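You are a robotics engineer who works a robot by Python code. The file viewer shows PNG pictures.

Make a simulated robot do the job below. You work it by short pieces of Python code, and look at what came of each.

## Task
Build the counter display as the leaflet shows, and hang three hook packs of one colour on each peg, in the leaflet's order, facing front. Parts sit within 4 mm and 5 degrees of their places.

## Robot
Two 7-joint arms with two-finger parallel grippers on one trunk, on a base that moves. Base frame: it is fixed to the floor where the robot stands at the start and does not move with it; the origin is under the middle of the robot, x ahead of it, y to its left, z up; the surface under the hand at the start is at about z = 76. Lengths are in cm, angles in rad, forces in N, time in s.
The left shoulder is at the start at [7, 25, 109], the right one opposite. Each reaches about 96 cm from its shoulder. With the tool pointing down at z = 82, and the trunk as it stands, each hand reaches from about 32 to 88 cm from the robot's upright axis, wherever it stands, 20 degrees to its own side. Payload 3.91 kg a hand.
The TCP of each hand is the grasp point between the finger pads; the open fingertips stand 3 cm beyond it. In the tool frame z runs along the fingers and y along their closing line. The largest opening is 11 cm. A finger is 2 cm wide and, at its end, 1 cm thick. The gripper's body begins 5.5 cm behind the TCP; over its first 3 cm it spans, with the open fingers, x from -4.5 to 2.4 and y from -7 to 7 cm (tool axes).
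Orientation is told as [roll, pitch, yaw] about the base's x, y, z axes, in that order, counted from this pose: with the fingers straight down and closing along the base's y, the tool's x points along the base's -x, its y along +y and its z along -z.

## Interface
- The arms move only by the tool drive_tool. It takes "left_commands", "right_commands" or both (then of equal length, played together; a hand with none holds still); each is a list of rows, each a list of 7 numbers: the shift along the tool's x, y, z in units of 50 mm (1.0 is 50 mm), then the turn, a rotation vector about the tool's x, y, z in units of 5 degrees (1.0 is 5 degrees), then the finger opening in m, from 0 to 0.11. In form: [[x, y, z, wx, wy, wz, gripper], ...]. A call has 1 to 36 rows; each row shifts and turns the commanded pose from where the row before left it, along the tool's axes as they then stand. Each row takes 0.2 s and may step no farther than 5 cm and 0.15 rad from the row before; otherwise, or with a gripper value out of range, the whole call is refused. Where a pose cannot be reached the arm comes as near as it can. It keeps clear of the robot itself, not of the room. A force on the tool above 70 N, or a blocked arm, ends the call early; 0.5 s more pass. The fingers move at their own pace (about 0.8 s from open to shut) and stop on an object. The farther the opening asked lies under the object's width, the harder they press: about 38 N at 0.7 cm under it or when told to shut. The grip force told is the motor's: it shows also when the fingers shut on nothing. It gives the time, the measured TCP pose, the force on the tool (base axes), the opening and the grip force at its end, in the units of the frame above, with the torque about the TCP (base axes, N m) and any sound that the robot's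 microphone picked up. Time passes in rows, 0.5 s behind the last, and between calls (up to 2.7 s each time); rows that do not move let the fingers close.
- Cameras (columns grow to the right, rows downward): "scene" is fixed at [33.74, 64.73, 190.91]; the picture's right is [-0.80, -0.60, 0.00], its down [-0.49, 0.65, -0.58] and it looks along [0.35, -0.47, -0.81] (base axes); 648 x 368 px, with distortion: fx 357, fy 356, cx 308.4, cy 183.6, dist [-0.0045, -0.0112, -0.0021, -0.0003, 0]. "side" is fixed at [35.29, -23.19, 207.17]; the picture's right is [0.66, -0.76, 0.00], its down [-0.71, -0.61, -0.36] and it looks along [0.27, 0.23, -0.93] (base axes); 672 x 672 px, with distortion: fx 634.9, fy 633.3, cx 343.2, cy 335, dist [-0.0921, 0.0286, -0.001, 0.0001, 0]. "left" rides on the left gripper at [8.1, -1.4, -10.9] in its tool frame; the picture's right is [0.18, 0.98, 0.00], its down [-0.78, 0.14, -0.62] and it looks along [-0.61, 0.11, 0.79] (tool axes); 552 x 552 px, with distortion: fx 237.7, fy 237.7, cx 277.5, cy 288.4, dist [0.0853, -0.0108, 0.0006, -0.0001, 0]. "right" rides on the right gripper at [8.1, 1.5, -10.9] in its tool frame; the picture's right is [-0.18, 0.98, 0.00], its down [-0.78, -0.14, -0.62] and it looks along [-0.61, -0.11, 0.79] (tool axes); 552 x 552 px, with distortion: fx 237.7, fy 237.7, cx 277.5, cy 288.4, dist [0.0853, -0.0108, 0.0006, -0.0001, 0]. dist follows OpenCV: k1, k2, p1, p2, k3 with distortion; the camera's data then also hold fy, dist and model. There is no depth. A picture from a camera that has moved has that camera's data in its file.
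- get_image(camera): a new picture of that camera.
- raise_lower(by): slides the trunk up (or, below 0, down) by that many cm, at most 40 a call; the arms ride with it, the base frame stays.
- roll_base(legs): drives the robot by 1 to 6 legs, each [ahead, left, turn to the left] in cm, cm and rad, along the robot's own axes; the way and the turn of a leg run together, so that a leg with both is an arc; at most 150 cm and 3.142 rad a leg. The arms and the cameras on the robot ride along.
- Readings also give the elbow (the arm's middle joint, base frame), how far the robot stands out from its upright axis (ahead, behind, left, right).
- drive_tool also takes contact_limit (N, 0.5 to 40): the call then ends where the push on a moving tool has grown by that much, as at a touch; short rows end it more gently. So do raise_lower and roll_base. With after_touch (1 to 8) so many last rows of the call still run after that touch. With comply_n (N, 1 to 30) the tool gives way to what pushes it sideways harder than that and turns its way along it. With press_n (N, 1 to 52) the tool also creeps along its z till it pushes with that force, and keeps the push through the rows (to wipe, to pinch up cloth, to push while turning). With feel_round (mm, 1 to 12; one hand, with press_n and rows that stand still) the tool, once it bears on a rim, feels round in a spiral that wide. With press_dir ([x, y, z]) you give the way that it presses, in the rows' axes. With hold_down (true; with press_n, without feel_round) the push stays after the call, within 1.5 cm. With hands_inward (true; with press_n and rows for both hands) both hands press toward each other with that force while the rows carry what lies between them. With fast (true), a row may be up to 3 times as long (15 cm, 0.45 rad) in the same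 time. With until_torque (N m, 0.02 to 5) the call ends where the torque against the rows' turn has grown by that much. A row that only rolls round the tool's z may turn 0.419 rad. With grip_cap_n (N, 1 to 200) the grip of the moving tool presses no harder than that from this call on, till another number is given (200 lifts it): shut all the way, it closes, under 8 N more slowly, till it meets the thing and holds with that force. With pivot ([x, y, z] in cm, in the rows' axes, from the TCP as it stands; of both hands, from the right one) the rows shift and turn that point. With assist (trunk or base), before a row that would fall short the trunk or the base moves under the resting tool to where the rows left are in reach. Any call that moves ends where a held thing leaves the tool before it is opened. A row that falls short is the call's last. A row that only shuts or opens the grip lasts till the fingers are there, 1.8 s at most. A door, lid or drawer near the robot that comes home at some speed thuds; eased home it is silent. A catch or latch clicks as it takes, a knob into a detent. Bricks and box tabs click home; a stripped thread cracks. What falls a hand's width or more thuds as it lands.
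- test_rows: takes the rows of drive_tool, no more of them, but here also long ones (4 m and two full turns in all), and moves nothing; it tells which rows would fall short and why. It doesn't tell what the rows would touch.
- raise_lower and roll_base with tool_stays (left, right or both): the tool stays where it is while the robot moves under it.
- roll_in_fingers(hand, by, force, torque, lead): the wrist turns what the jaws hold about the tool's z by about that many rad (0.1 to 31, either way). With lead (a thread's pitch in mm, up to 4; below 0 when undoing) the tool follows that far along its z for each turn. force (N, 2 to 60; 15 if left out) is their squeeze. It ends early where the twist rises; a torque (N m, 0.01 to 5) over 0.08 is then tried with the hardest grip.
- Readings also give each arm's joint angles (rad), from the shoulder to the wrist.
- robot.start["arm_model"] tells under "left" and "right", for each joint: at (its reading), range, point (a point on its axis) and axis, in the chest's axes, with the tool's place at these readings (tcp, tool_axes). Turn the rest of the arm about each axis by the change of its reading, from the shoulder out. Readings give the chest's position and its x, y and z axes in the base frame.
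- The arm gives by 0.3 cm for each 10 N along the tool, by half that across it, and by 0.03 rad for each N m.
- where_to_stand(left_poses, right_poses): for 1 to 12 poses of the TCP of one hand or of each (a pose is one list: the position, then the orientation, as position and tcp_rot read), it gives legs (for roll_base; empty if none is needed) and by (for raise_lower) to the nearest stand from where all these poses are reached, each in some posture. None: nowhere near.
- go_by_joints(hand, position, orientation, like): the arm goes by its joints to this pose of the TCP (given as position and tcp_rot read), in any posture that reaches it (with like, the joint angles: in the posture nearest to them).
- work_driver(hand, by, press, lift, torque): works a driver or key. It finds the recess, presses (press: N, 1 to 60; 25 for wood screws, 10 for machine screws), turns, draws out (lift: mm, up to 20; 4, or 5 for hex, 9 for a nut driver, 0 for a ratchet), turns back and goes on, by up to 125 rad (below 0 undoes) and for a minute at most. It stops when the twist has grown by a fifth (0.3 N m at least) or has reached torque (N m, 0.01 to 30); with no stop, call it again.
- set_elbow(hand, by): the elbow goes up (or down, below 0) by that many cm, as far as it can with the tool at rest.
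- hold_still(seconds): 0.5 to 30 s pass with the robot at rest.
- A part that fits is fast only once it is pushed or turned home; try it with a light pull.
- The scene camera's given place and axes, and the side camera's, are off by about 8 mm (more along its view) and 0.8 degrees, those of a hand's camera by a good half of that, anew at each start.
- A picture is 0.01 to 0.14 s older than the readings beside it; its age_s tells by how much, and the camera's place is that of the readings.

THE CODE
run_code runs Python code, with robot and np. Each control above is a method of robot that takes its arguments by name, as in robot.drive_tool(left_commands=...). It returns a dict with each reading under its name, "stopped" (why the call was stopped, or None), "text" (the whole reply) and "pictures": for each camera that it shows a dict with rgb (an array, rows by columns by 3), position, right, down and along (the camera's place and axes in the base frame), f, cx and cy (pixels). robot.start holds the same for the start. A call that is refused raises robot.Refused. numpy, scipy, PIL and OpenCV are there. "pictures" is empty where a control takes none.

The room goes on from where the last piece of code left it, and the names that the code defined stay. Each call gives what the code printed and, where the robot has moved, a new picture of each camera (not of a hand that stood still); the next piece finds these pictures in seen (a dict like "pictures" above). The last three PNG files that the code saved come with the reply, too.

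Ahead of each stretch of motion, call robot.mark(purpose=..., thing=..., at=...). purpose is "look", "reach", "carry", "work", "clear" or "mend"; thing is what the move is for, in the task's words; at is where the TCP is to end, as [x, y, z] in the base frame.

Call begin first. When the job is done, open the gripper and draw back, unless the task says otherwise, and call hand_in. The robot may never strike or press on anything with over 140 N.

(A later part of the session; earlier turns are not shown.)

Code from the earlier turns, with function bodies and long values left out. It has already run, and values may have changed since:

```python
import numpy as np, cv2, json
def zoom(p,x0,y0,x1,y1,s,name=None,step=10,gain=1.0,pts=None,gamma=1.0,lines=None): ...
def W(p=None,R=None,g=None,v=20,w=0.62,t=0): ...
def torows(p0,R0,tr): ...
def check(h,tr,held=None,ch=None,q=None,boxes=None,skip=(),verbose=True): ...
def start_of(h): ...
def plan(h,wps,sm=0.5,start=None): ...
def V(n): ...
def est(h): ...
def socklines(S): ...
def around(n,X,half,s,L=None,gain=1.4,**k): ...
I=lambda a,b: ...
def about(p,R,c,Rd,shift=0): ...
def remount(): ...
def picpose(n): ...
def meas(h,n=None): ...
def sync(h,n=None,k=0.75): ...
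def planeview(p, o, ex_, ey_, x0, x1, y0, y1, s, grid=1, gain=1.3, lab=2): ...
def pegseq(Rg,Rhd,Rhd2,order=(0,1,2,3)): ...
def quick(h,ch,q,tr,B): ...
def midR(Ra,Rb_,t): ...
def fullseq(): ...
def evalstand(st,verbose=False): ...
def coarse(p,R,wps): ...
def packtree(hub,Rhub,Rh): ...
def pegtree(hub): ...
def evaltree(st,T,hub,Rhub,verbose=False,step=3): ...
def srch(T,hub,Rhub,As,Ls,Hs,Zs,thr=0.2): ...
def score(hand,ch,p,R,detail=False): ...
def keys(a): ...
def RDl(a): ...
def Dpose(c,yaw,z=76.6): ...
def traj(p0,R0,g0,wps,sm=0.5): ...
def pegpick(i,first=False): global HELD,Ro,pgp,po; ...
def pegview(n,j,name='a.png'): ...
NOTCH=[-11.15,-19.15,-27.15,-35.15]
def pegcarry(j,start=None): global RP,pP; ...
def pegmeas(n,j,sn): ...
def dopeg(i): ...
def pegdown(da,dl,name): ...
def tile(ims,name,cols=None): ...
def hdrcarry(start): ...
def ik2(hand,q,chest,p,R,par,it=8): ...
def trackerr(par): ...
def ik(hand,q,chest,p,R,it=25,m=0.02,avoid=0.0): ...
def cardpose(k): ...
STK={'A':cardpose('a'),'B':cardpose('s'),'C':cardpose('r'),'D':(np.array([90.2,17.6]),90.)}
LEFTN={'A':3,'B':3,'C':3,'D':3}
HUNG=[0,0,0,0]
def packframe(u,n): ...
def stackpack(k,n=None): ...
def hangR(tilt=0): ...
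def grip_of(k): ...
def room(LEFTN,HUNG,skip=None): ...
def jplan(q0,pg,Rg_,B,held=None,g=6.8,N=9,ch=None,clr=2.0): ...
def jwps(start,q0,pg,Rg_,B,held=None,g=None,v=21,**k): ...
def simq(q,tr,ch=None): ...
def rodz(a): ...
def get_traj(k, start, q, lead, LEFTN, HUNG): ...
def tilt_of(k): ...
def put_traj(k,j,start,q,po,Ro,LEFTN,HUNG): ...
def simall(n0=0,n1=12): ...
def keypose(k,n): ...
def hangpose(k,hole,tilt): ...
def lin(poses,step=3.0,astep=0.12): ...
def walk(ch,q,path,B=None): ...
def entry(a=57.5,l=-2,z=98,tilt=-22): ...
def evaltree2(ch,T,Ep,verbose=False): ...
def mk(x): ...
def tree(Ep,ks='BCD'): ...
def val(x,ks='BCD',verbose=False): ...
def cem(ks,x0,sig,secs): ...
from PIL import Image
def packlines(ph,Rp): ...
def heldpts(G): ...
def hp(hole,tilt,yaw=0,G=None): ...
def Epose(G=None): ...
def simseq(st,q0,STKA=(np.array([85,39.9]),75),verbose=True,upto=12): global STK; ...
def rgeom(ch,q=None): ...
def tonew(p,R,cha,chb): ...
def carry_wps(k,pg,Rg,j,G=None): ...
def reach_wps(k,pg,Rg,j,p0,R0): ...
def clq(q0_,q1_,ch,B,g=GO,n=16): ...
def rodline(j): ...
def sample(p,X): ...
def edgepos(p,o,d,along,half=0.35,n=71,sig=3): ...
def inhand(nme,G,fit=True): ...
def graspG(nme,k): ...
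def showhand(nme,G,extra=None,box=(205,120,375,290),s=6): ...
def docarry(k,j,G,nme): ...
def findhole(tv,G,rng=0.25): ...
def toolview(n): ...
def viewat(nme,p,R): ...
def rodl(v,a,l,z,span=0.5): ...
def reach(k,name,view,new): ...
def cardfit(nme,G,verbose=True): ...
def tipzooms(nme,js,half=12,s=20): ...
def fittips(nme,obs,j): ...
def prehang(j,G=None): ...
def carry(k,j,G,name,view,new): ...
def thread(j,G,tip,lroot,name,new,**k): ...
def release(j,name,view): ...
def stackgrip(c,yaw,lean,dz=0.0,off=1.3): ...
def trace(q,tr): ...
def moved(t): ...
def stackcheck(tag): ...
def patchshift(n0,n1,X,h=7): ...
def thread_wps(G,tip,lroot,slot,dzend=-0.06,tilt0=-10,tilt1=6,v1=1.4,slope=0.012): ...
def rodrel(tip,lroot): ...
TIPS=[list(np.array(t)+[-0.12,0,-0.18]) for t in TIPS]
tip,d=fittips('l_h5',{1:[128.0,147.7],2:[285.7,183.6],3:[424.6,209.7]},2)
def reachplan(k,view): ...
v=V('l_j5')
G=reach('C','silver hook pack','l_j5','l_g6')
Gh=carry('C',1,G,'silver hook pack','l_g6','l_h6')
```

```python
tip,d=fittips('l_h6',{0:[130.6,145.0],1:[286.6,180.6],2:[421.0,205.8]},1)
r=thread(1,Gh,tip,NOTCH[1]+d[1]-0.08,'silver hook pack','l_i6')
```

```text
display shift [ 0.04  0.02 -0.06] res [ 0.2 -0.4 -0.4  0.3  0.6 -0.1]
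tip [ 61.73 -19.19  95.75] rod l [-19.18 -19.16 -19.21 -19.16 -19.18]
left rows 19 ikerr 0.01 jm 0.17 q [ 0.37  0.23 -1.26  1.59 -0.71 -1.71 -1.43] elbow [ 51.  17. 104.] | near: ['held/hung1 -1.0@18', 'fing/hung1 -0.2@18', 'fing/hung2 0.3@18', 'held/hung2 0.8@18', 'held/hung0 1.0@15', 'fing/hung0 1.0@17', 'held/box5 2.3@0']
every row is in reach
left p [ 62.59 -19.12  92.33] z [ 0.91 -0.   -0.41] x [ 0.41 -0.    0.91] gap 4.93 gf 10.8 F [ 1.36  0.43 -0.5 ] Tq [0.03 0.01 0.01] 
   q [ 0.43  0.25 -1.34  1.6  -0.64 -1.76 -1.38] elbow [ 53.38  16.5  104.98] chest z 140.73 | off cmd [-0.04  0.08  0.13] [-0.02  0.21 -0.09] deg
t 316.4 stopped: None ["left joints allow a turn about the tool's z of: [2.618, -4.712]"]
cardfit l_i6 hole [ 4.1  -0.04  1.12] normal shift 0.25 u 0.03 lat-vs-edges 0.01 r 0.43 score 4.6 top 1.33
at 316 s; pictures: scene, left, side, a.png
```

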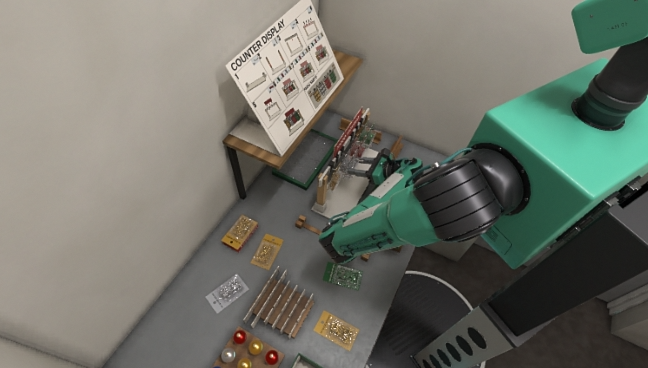

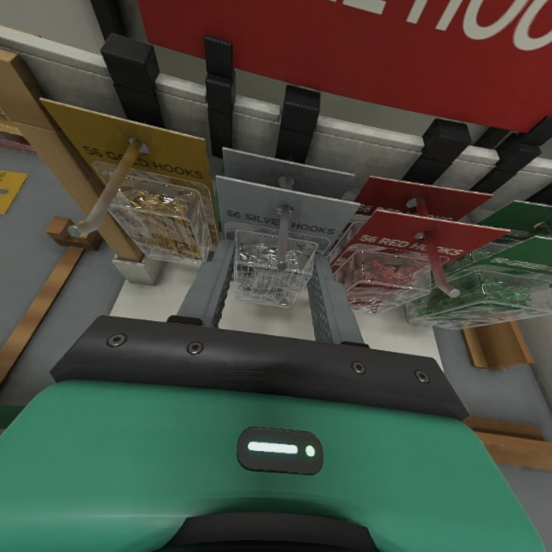

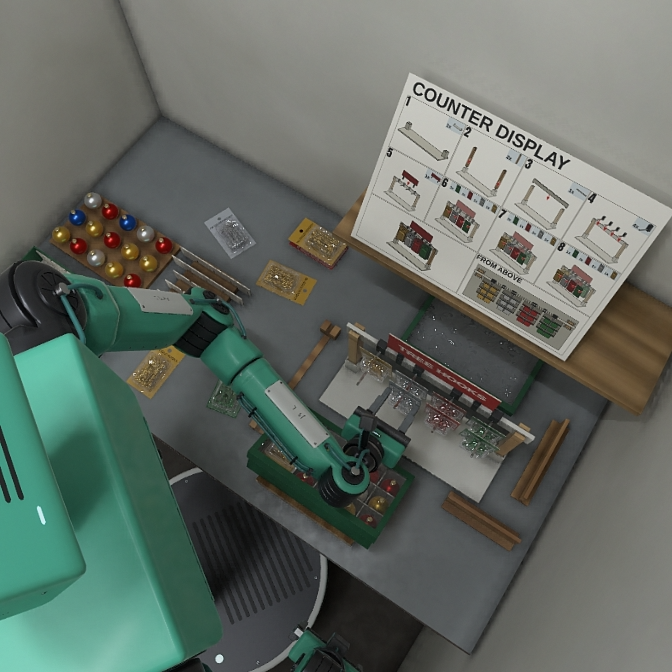

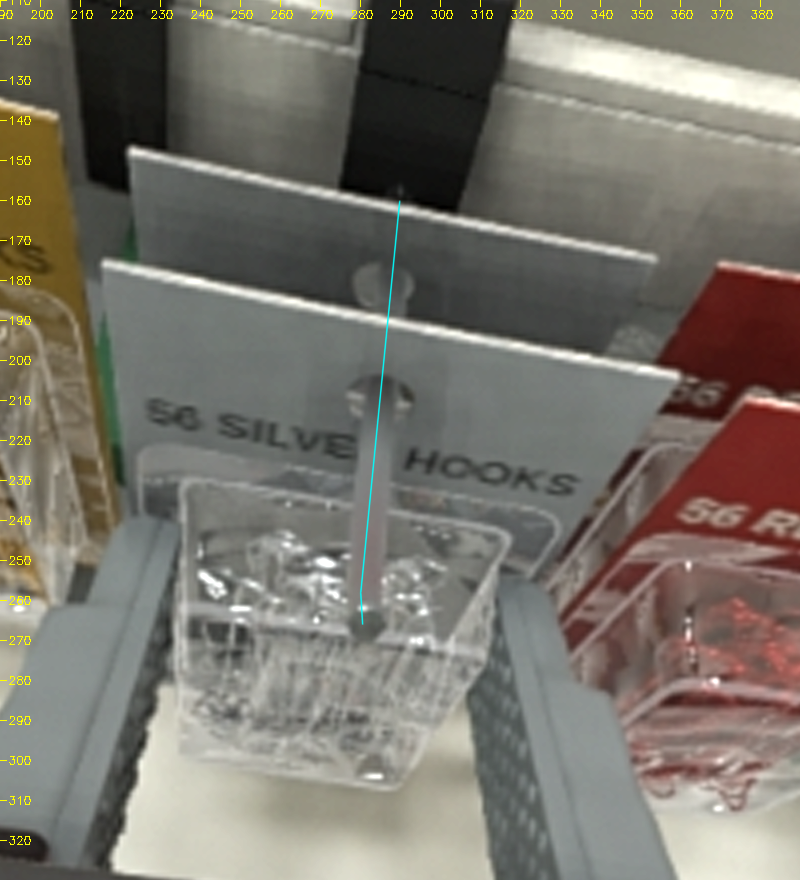

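```python
r=release(1,'silver hook pack','l_j6')
v=V('l_j6'); Image.fromarray(zoom(v,60,20,500,260,3,gain=1.5)).save('c.png')
STK['D']=(np.array([90.35,17.68]),90.0)
G=reach('D','gold hook pack','l_j6','l_g7'); Gc=cardfit('l_g7',G)
```

```text
left rows 8 ikerr 0.00 jm 0.16 q [ 0.32  0.19 -1.25  1.78 -0.55 -1.85 -1.51] elbow [ 49.  17. 103.] | near: ['fing/hung2 -0.3@0', 'fing/hung0 0.2@0']
left p [ 54.97 -19.22  94.46] z [ 0.79  0.   -0.61] x [ 0.61 -0.01  0.79] gap 6.65 gf 0.1 F [-0.5   0.06 -0.6 ] Tq [0.01 0.01 0.04] 
   q [ 0.35  0.2  -1.3   1.78 -0.52 -1.88 -1.48] elbow [ 49.92  16.37 103.73] chest z 140.73 | off cmd [ 0.05 -0.02  0.05] [ 0.32 -0.2  -0.12] deg
t 318.6 stopped: None ["left joints allow a turn about the tool's z of: [2.793, -3.316]"]
left rows 27 ikerr 0.00 jm 0.15 q [ 0.3   0.79 -0.39  0.91  1.52 -1.08 -1.53] elbow [ 58.  37. 114.] | near: ['fing/stackD 0.4@26']
every row is in reach
left p [90.25 19.64 81.69] z [-0.   -0.51 -0.86] x [-0.    0.86 -0.51] gap 4.95 gf 10.1 F [-0.16 -0.48  0.6 ] Tq [-0.01  0.01 -0.02] 
   q [ 0.32  0.85 -0.52  0.94  1.63 -1.01 -1.52] elbow [ 58.42  38.46 115.38] chest z 140.59 | off cmd [-0.1   0.04 -0.22] [-0.42  0.15  0.14] deg
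t 326.4 stopped: None ["left joints allow a turn about the tool's z of: [1.396, -4.538]"]
plane offset 0.17
hole shift u -0.25 lat -0.05 r 0.43 score 6.3 | width 6.96 centre -0.02 top 1.52 yaw -3.3 hole in tool [3.85 0.05 1.41]
cardfit l_g7 hole [3.87 0.05 1.35] normal shift 0.05 u 0.00 lat-vs-edges 0.03 r 0.43 score 6.3 top 1.51
at 326 s; pictures: scene, left, side, c.png, a.png
```

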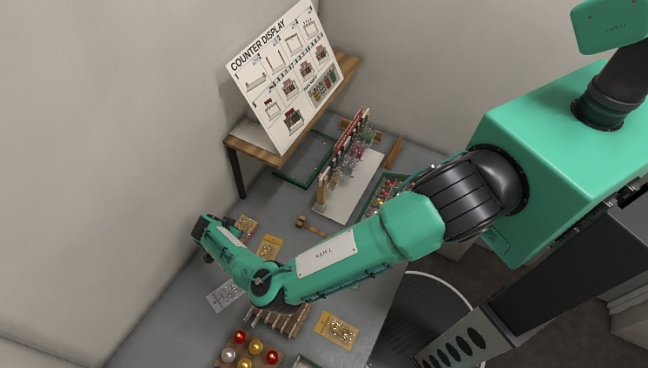

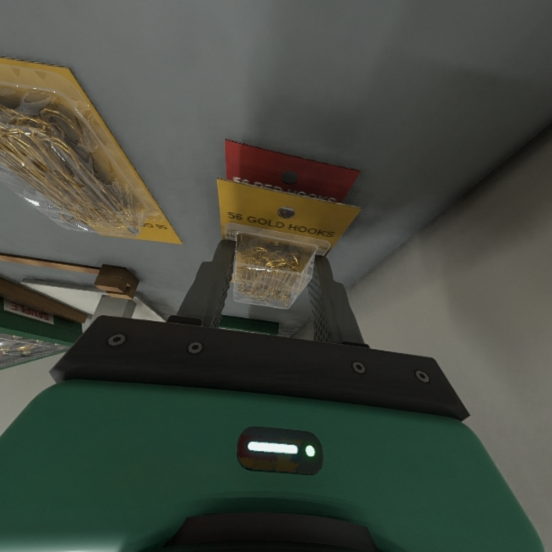

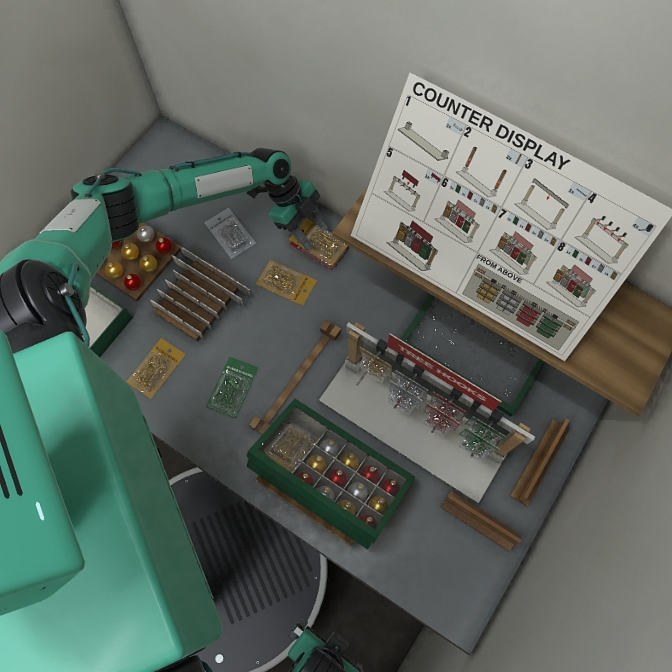

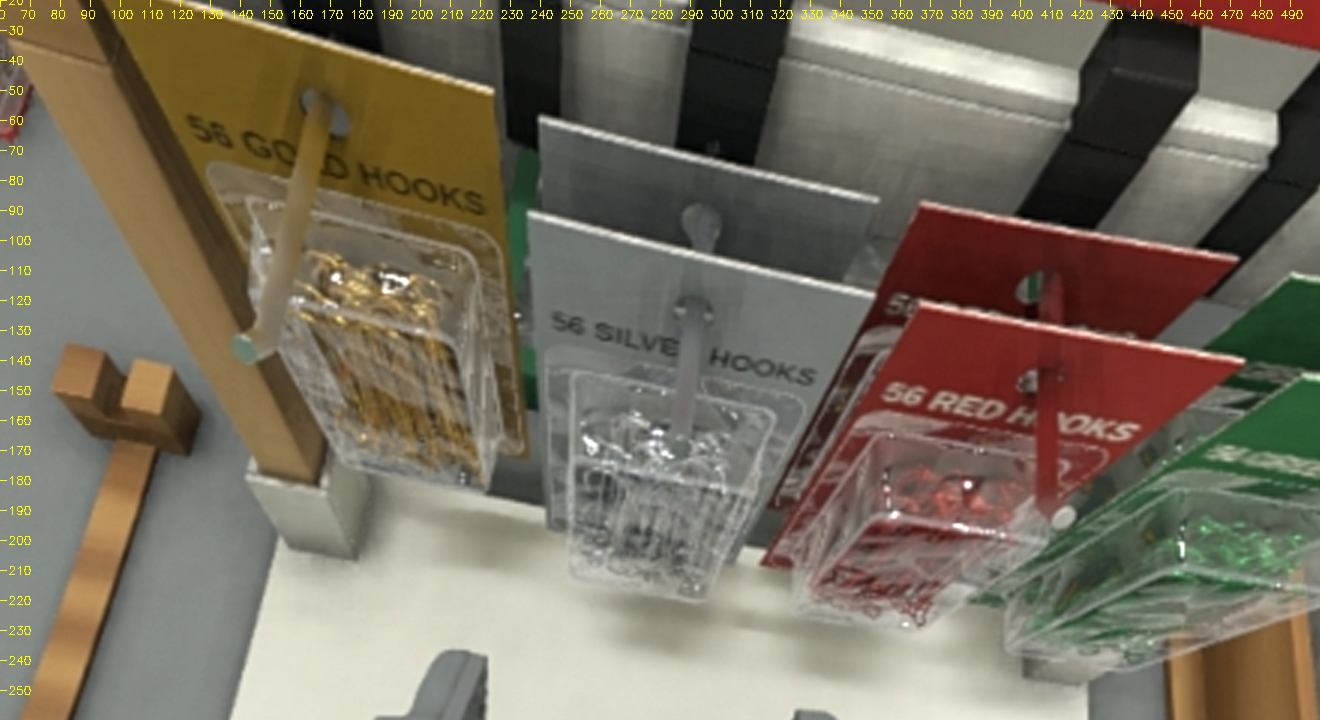

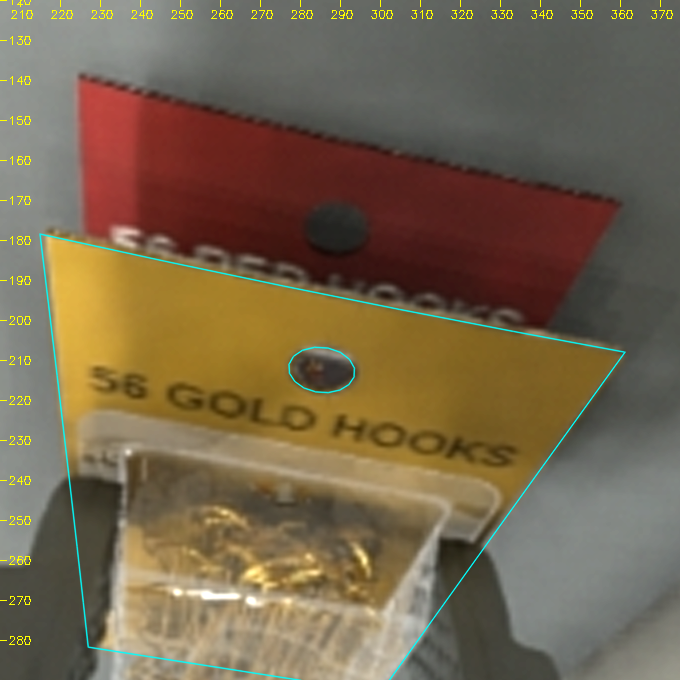

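```python
Gh=carry('D',0,Gc,'gold hook pack','l_g7','l_h7')
```

```text
left rows 25 ikerr 0.01 jm 0.14 q [ 0.27  0.39 -1.25  1.97 -0.49 -1.85 -1.47] elbow [ 51.  25. 104.] | near: ['held/peg0 2.0@24', 'held/box5 2.1@22']
every row is in reach
left p [ 56.04 -11.13  93.97] z [ 0.76 -0.   -0.65] x [0.65 0.   0.76] gap 4.95 gf 10.1 F [-0.63  0.58  0.2 ] Tq [ 0.    0.   -0.02] 
   q [ 0.29  0.4  -1.29  1.97 -0.47 -1.85 -1.44] elbow [ 51.76  24.55 104.99] chest z 140.67 | off cmd [-0.11  0.05 -0.14] [-0.14  0.06 -0.18] deg
t 332.4 stopped: None ["left joints allow a turn about the tool's z of: [2.793, -3.84]"]
cardfit l_h7 hole [3.86 0.06 1.39] normal shift -0.04 u 0.02 lat-vs-edges -0.01 r 0.43 score 8.0 top 1.34
0 [289.4  180.25]
1 [426.2  206.57]
at 332 s; pictures: scene, left, side, a.png
```

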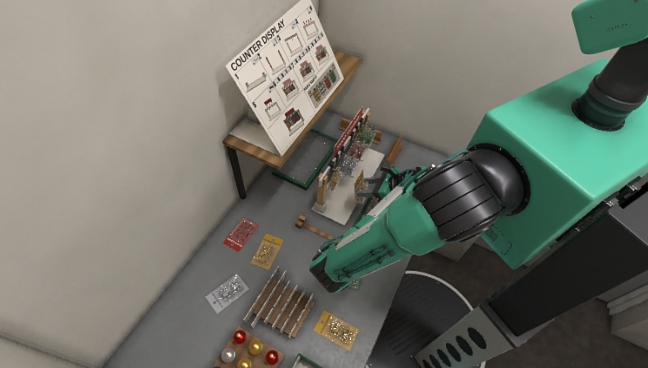

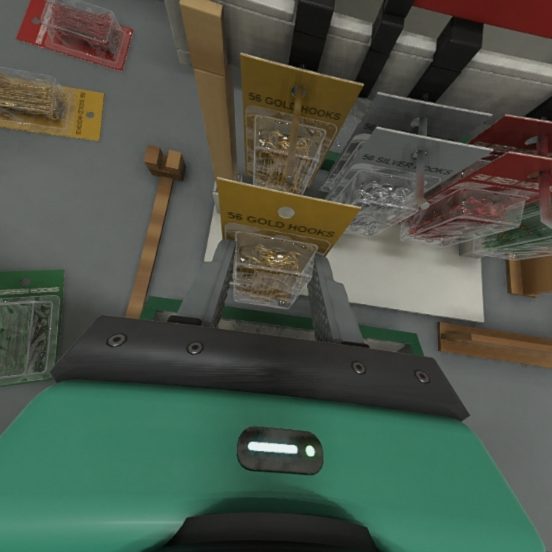

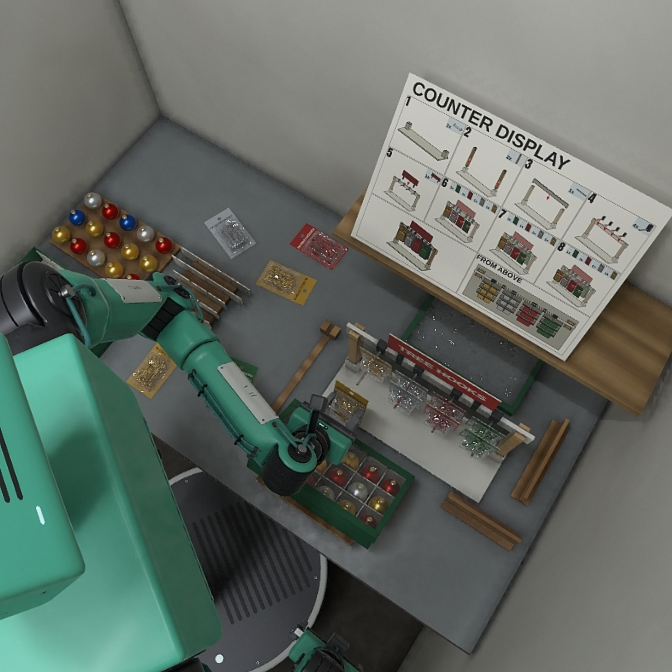

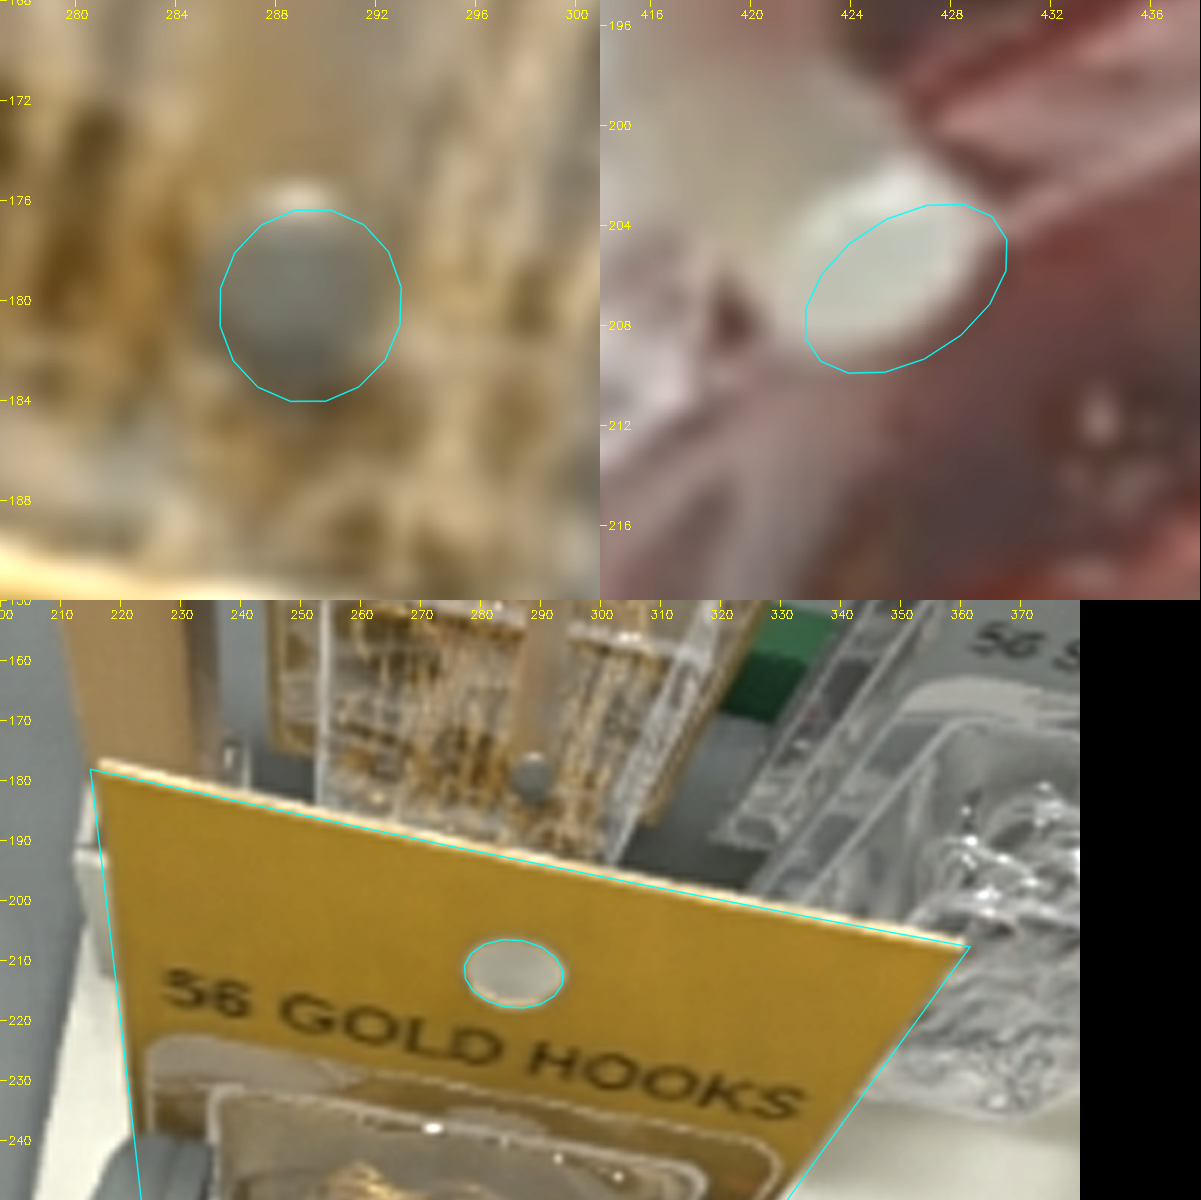

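```python
tip,d=fittips('l_h7',{0:[288.8,179.7],1:[424.8,205.5]},0)
r=thread(0,Gh,tip,NOTCH[0]+d[1]-0.08,'gold hook pack','l_i7')
```

```text
display shift [ 0.05  0.04 -0.04] res [-0.1 -0.1  0.3  0.4]
tip [ 61.73 -11.2   95.8 ] rod l [-11.55 -11.09 -10.96 -11.17 -11.09]
left rows 19 ikerr 0.01 jm 0.16 q [ 0.29  0.41 -1.25  1.78 -0.72 -1.71 -1.42] elbow [ 52.  25. 105.] | near: ['held/hung0 -1.0@18', 'fing/hung0 -0.3@18', 'fing/hung1 0.4@16', 'held/hung1 0.9@10', 'held/box5 2.2@0', 'held/postL 2.4@18']
every row is in reach
left p [ 62.71 -11.09  92.29] z [ 0.91  0.   -0.41] x [ 0.41 -0.    0.91] gap 4.95 gf 10.2 F [-0.66 -0.42 -0.1 ] Tq [-0.03  0.01  0.  ] 
   q [ 0.36  0.43 -1.34  1.79 -0.67 -1.76 -1.36] elbow [ 53.99  24.59 105.94] chest z 140.67 | off cmd [-0.03  0.05 -0.02] [ 0.18 -0.15 -0.08] deg
t 336.4 stopped: None ["left joints allow a turn about the tool's z of: [2.618, -4.887]"]
cardfit l_i7 hole [3.91 0.06 1.33] normal shift 0.03 u 0.04 lat-vs-edges 0.00 r 0.42 score 4.9 top 1.37
at 336 s; pictures: scene, left, side, a.png
```

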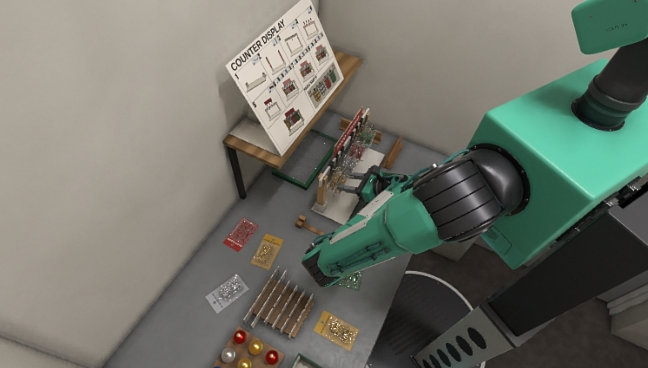

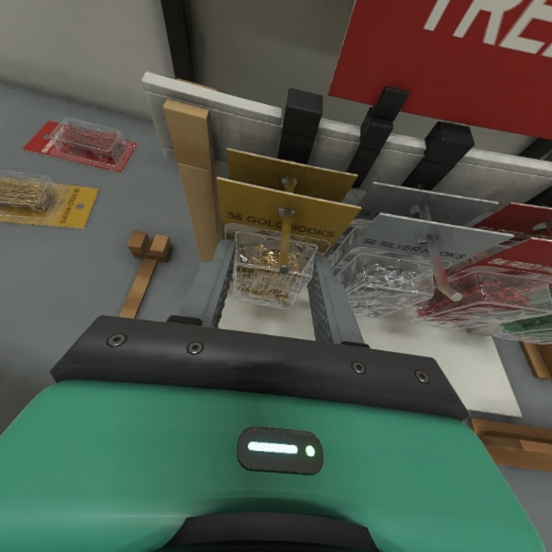

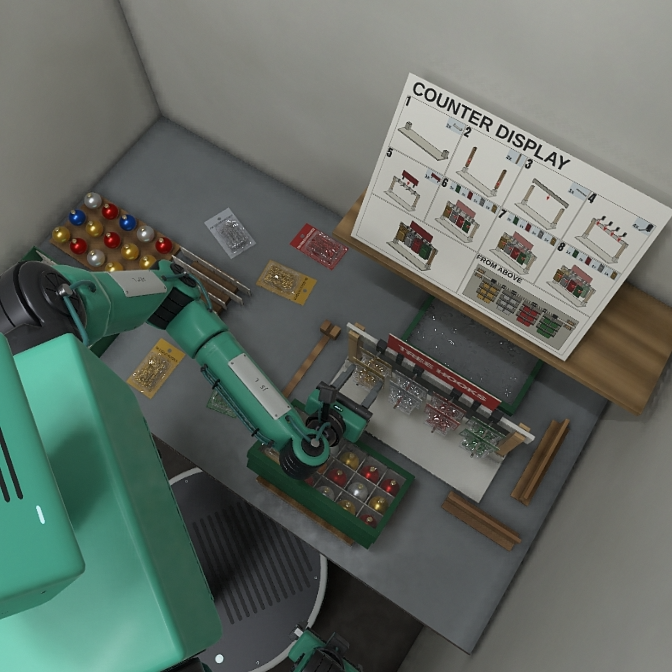

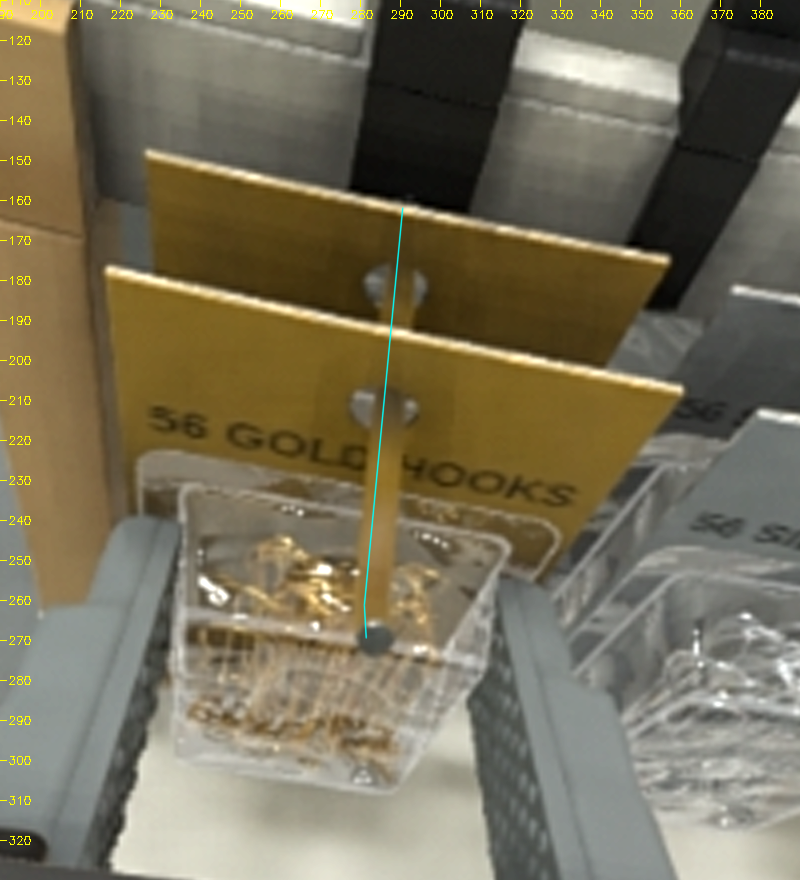

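```python
r=release(0,'gold hook pack','l_j7')
stackcheck('k2')
v=V('l_j7'); Image.fromarray(zoom(v,130,20,552,270,3,gain=1.5)).save('a.png')
for nm,X,h in (('tip1',TIPS[1],3),('signL',[70.3,-12.2,105.3],5),('signR',[70.3,-34.1,105.3],5),('barR',[70.3,-42.8,97.3],5),('barL',[70.3,-3.4,97.3],5),('baseR',[58.9,-42.2,76.5],5)):
    print(nm,patchshift('s_d0','s_k2',X,h))
```

```text
left rows 8 ikerr 0.00 jm 0.15 q [ 0.23  0.37 -1.25  1.97 -0.57 -1.85 -1.49] elbow [ 49.  25. 104.] | near: ['fing/hung1 -0.4@0']
left p [ 54.97 -11.15  94.25] z [ 0.79 -0.   -0.61] x [ 0.61 -0.    0.79] gap 6.66 gf 0.1 F [ 0.29  0.67 -0.7 ] Tq [ 0.02 -0.01 -0.02] 
   q [ 0.27  0.38 -1.31  1.97 -0.55 -1.88 -1.45] elbow [ 50.85  24.42 104.51] chest z 140.72 | off cmd [ 0.06 -0.   -0.16] [ 0.07 -0.37 -0.15] deg
t 338.6 stopped: None ["left joints allow a turn about the tool's z of: [1.92, -4.014]"]
tip1 (array([-0.43,  1.19]), 0.22)
signL (array([-1.04,  1.52]), 0.34)
signR (array([-1.35,  1.74]), 0.28)
barR (array([-0.37,  0.63]), 0.04)
barL (array([-1.95, -0.34]), 0.57)
baseR (array([-0.02,  0.03]), 0.06)
at 339 s; pictures: scene, left, side, b.png, a.png
```

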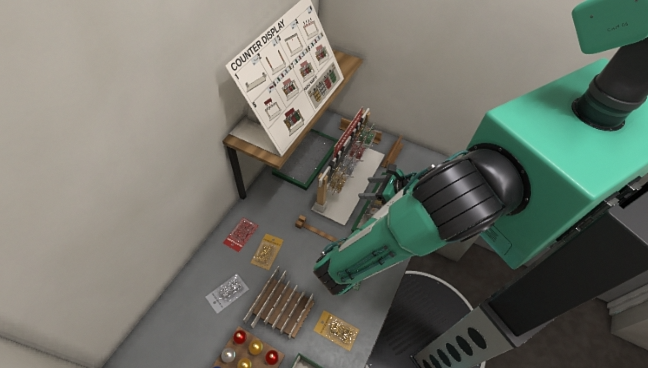

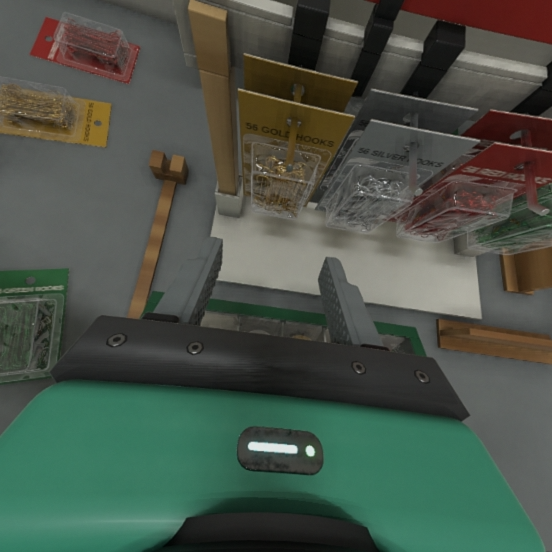

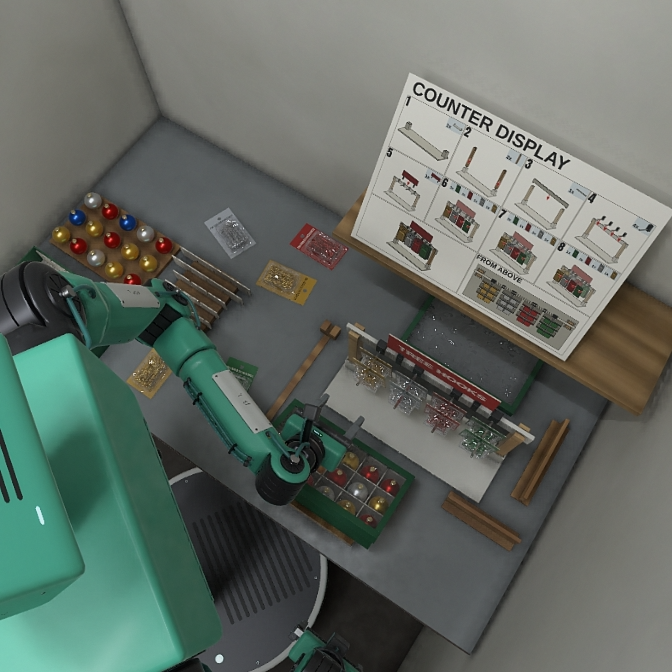

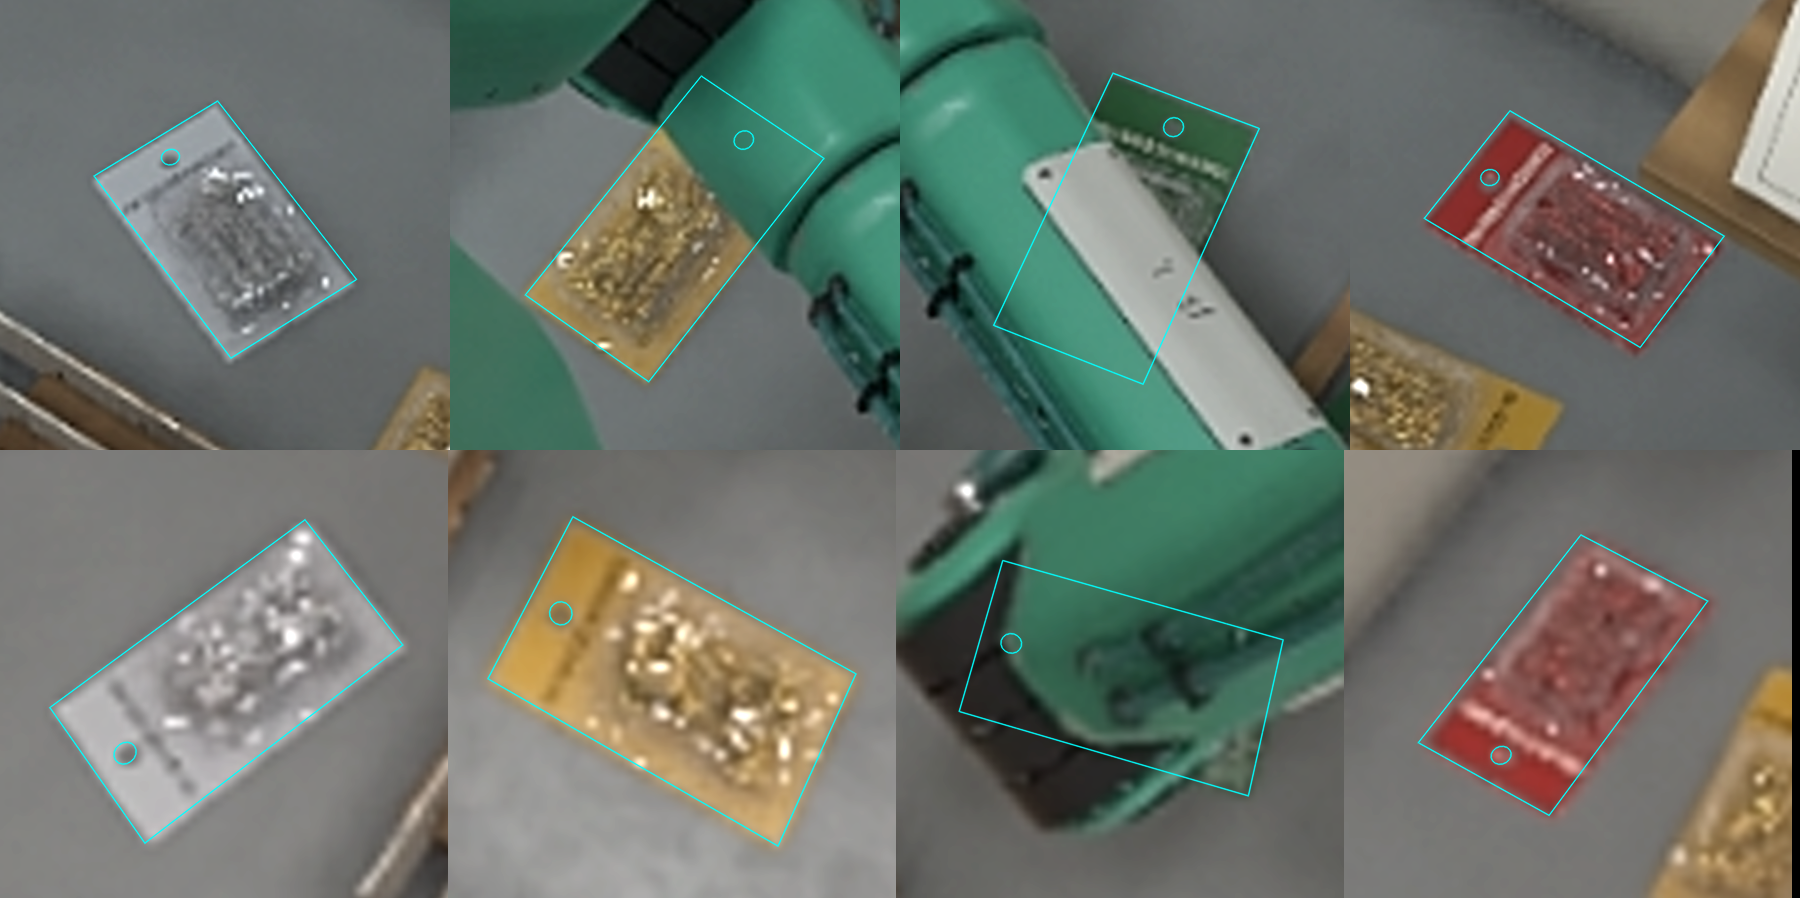

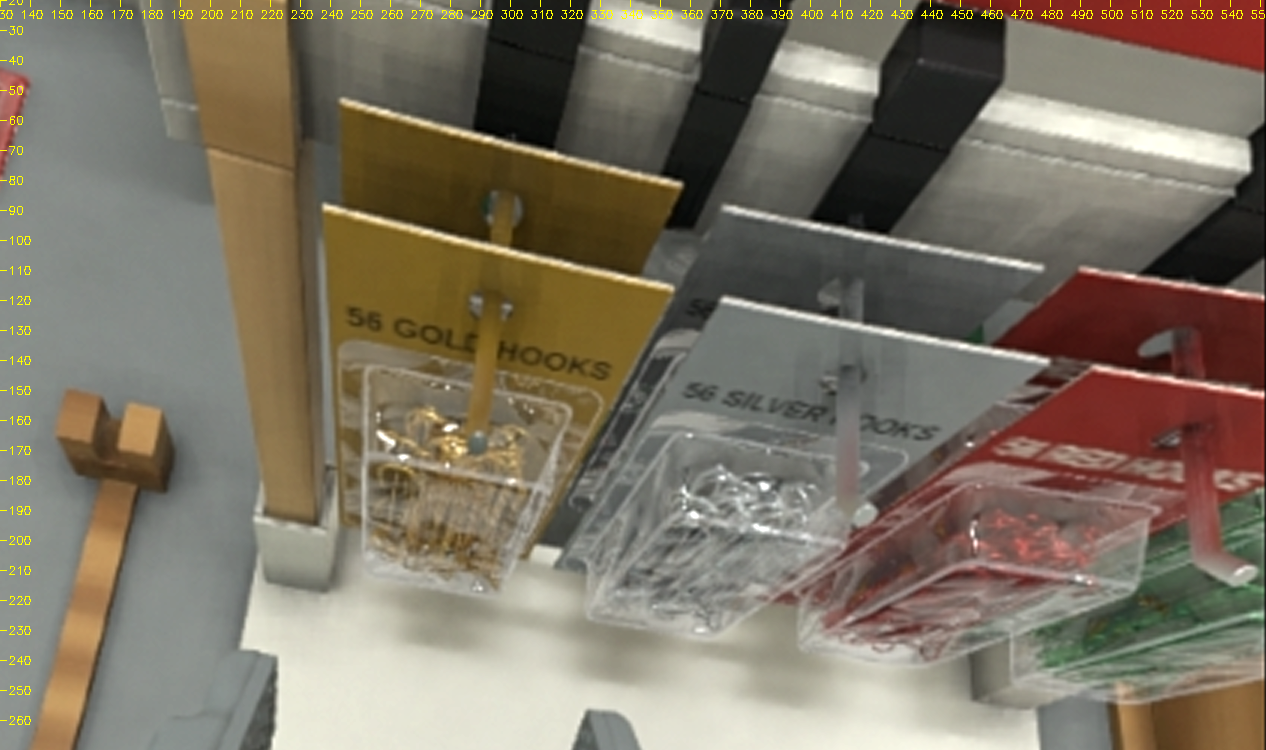

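```python
G=reach('C','green hook pack','l_j7','l_g8'); Gc=cardfit('l_g8',G)
```

```text
left rows 20 ikerr 0.01 jm 0.15 q [ 0.02  0.96 -0.88  1.73  1.26 -1.14 -1.93] elbow [ 52.  45. 117.] | near: ['cam/div 2.3@19', 'body/div 2.8@19', 'fing/div 3.0@19']
every row is in reach
left p [53.58 14.11 79.79] z [-0.49 -0.11 -0.86] x [ 0.84  0.19 -0.5 ] gap 4.92 gf 10.0 F [-1.15  0.45  2.1 ] Tq [ 0.03 -0.03 -0.01] 
   q [ 0.07  0.99 -0.97  1.74  1.29 -1.09 -1.91] elbow [ 54.    45.06 117.78] chest z 140.79 | off cmd [0.08 0.15 0.19] [-0.19  0.16  0.33] deg
t 344.6 stopped: None ["left joints allow a turn about the tool's z of: [1.047, -5.76]"]
plane offset -0.28
hole shift u -0.09 lat -0.02 r 0.48 score 4.2 | width 6.95 centre 0.01 top 1.42 yaw -0.0 hole in tool [4.21 0.02 1.72]
cardfit l_g8 hole [4.23 0.01 1.66] normal shift 0.05 u 0.00 lat-vs-edges -0.01 r 0.48 score 4.2 top 1.41
at 345 s; pictures: scene, left, side, a.png
```

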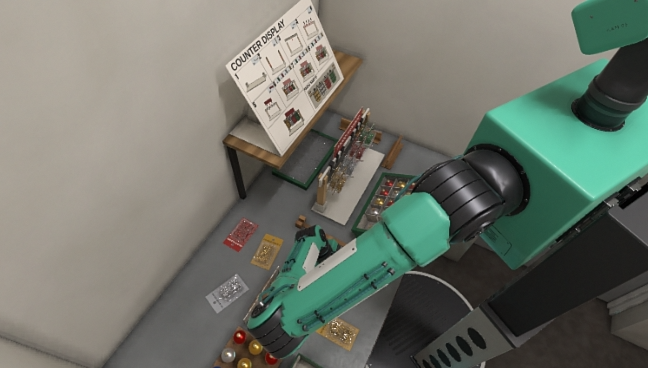

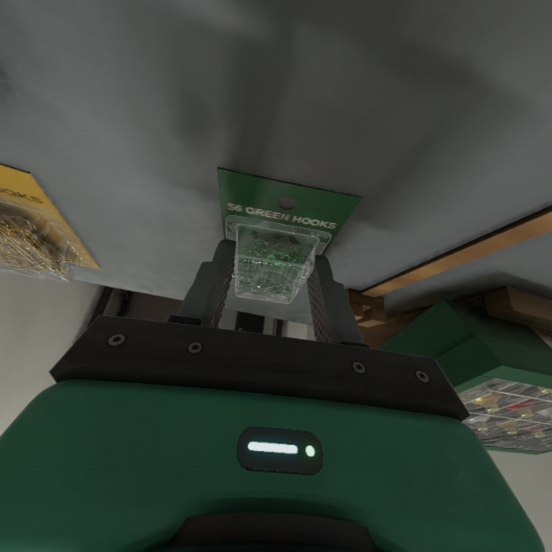

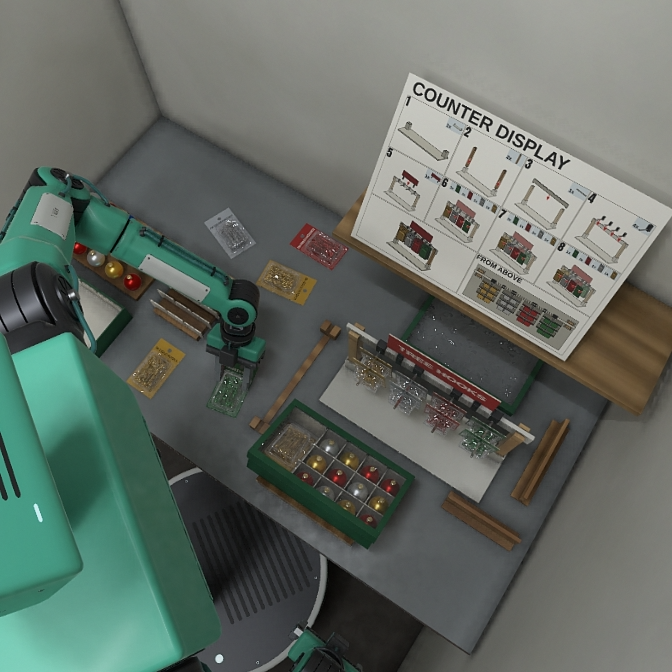

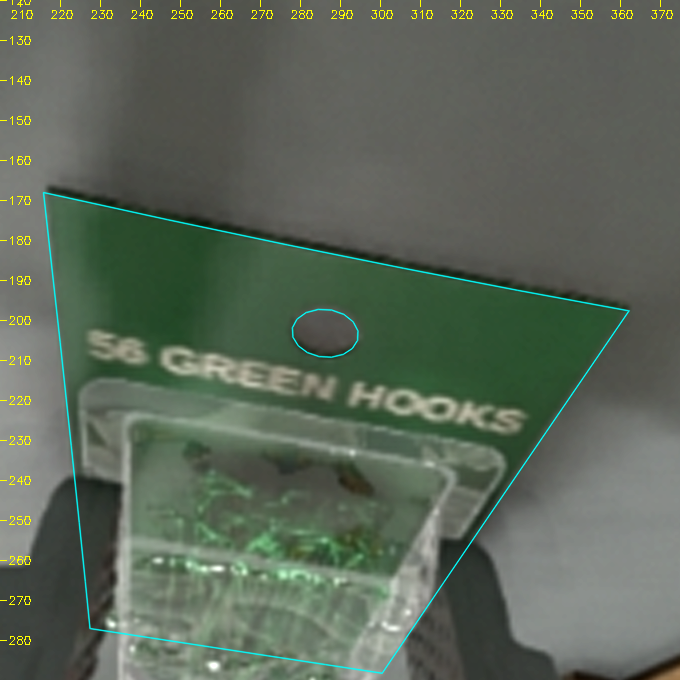

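```python
def carry_wps(k,pg,Rg,j,G=None):
    w=[W(pg+[0,0,3],Rg,v=10),W(pg+[0,0,12],Rg,v=20)]
    w+=[W(*Epose(G),v=24,w=0.68)]
    w+=[W(*hp(np.array(TIPS[j])+[-2.9,0.5,0.9],-10,0,G),v=22),W(*prehang(j,G),v=6)]
    return w
Gh=carry('C',3,Gc,'green hook pack','l_g8','l_h8')
```

```text
left rows 26 ikerr 0.00 jm 0.17 q [ 0.5  -0.17 -1.21  1.27 -0.45 -1.72 -1.49] elbow [ 47.   2. 107.] | near: ['held/peg3 1.9@25', 'held/box4 2.1@11', 'held/peg0 2.1@18', 'held/box5 2.3@22', 'cam/div 2.4@0', 'held/peg1 2.4@20', 'held/peg2 2.6@21']
every row is in reach
left p [ 55.59 -35.36  93.86] z [ 0.77  0.   -0.64] x [ 0.64 -0.    0.77] gap 4.92 gf 10.2 F [0.11 0.89 0.2 ] Tq [ 0.01 -0.    0.02] 
   q [ 0.51 -0.16 -1.24  1.28 -0.44 -1.74 -1.47] elbow [ 47.36   1.21 107.05] chest z 140.72 | off cmd [-0.17 -0.17 -0.17] [ 0.22 -0.2   0.06] deg
t 350.1 stopped: None ["left joints allow a turn about the tool's z of: [2.443, -0.175]"]
cardfit l_h8 hole [4.25 0.02 1.67] normal shift -0.02 u 0.03 lat-vs-edges -0.01 r 0.45 score 7.9 top 1.29
2 [127.13 134.7 ]
3 [287.68 170.54]
at 350 s; pictures: scene, left, side, a.png
```

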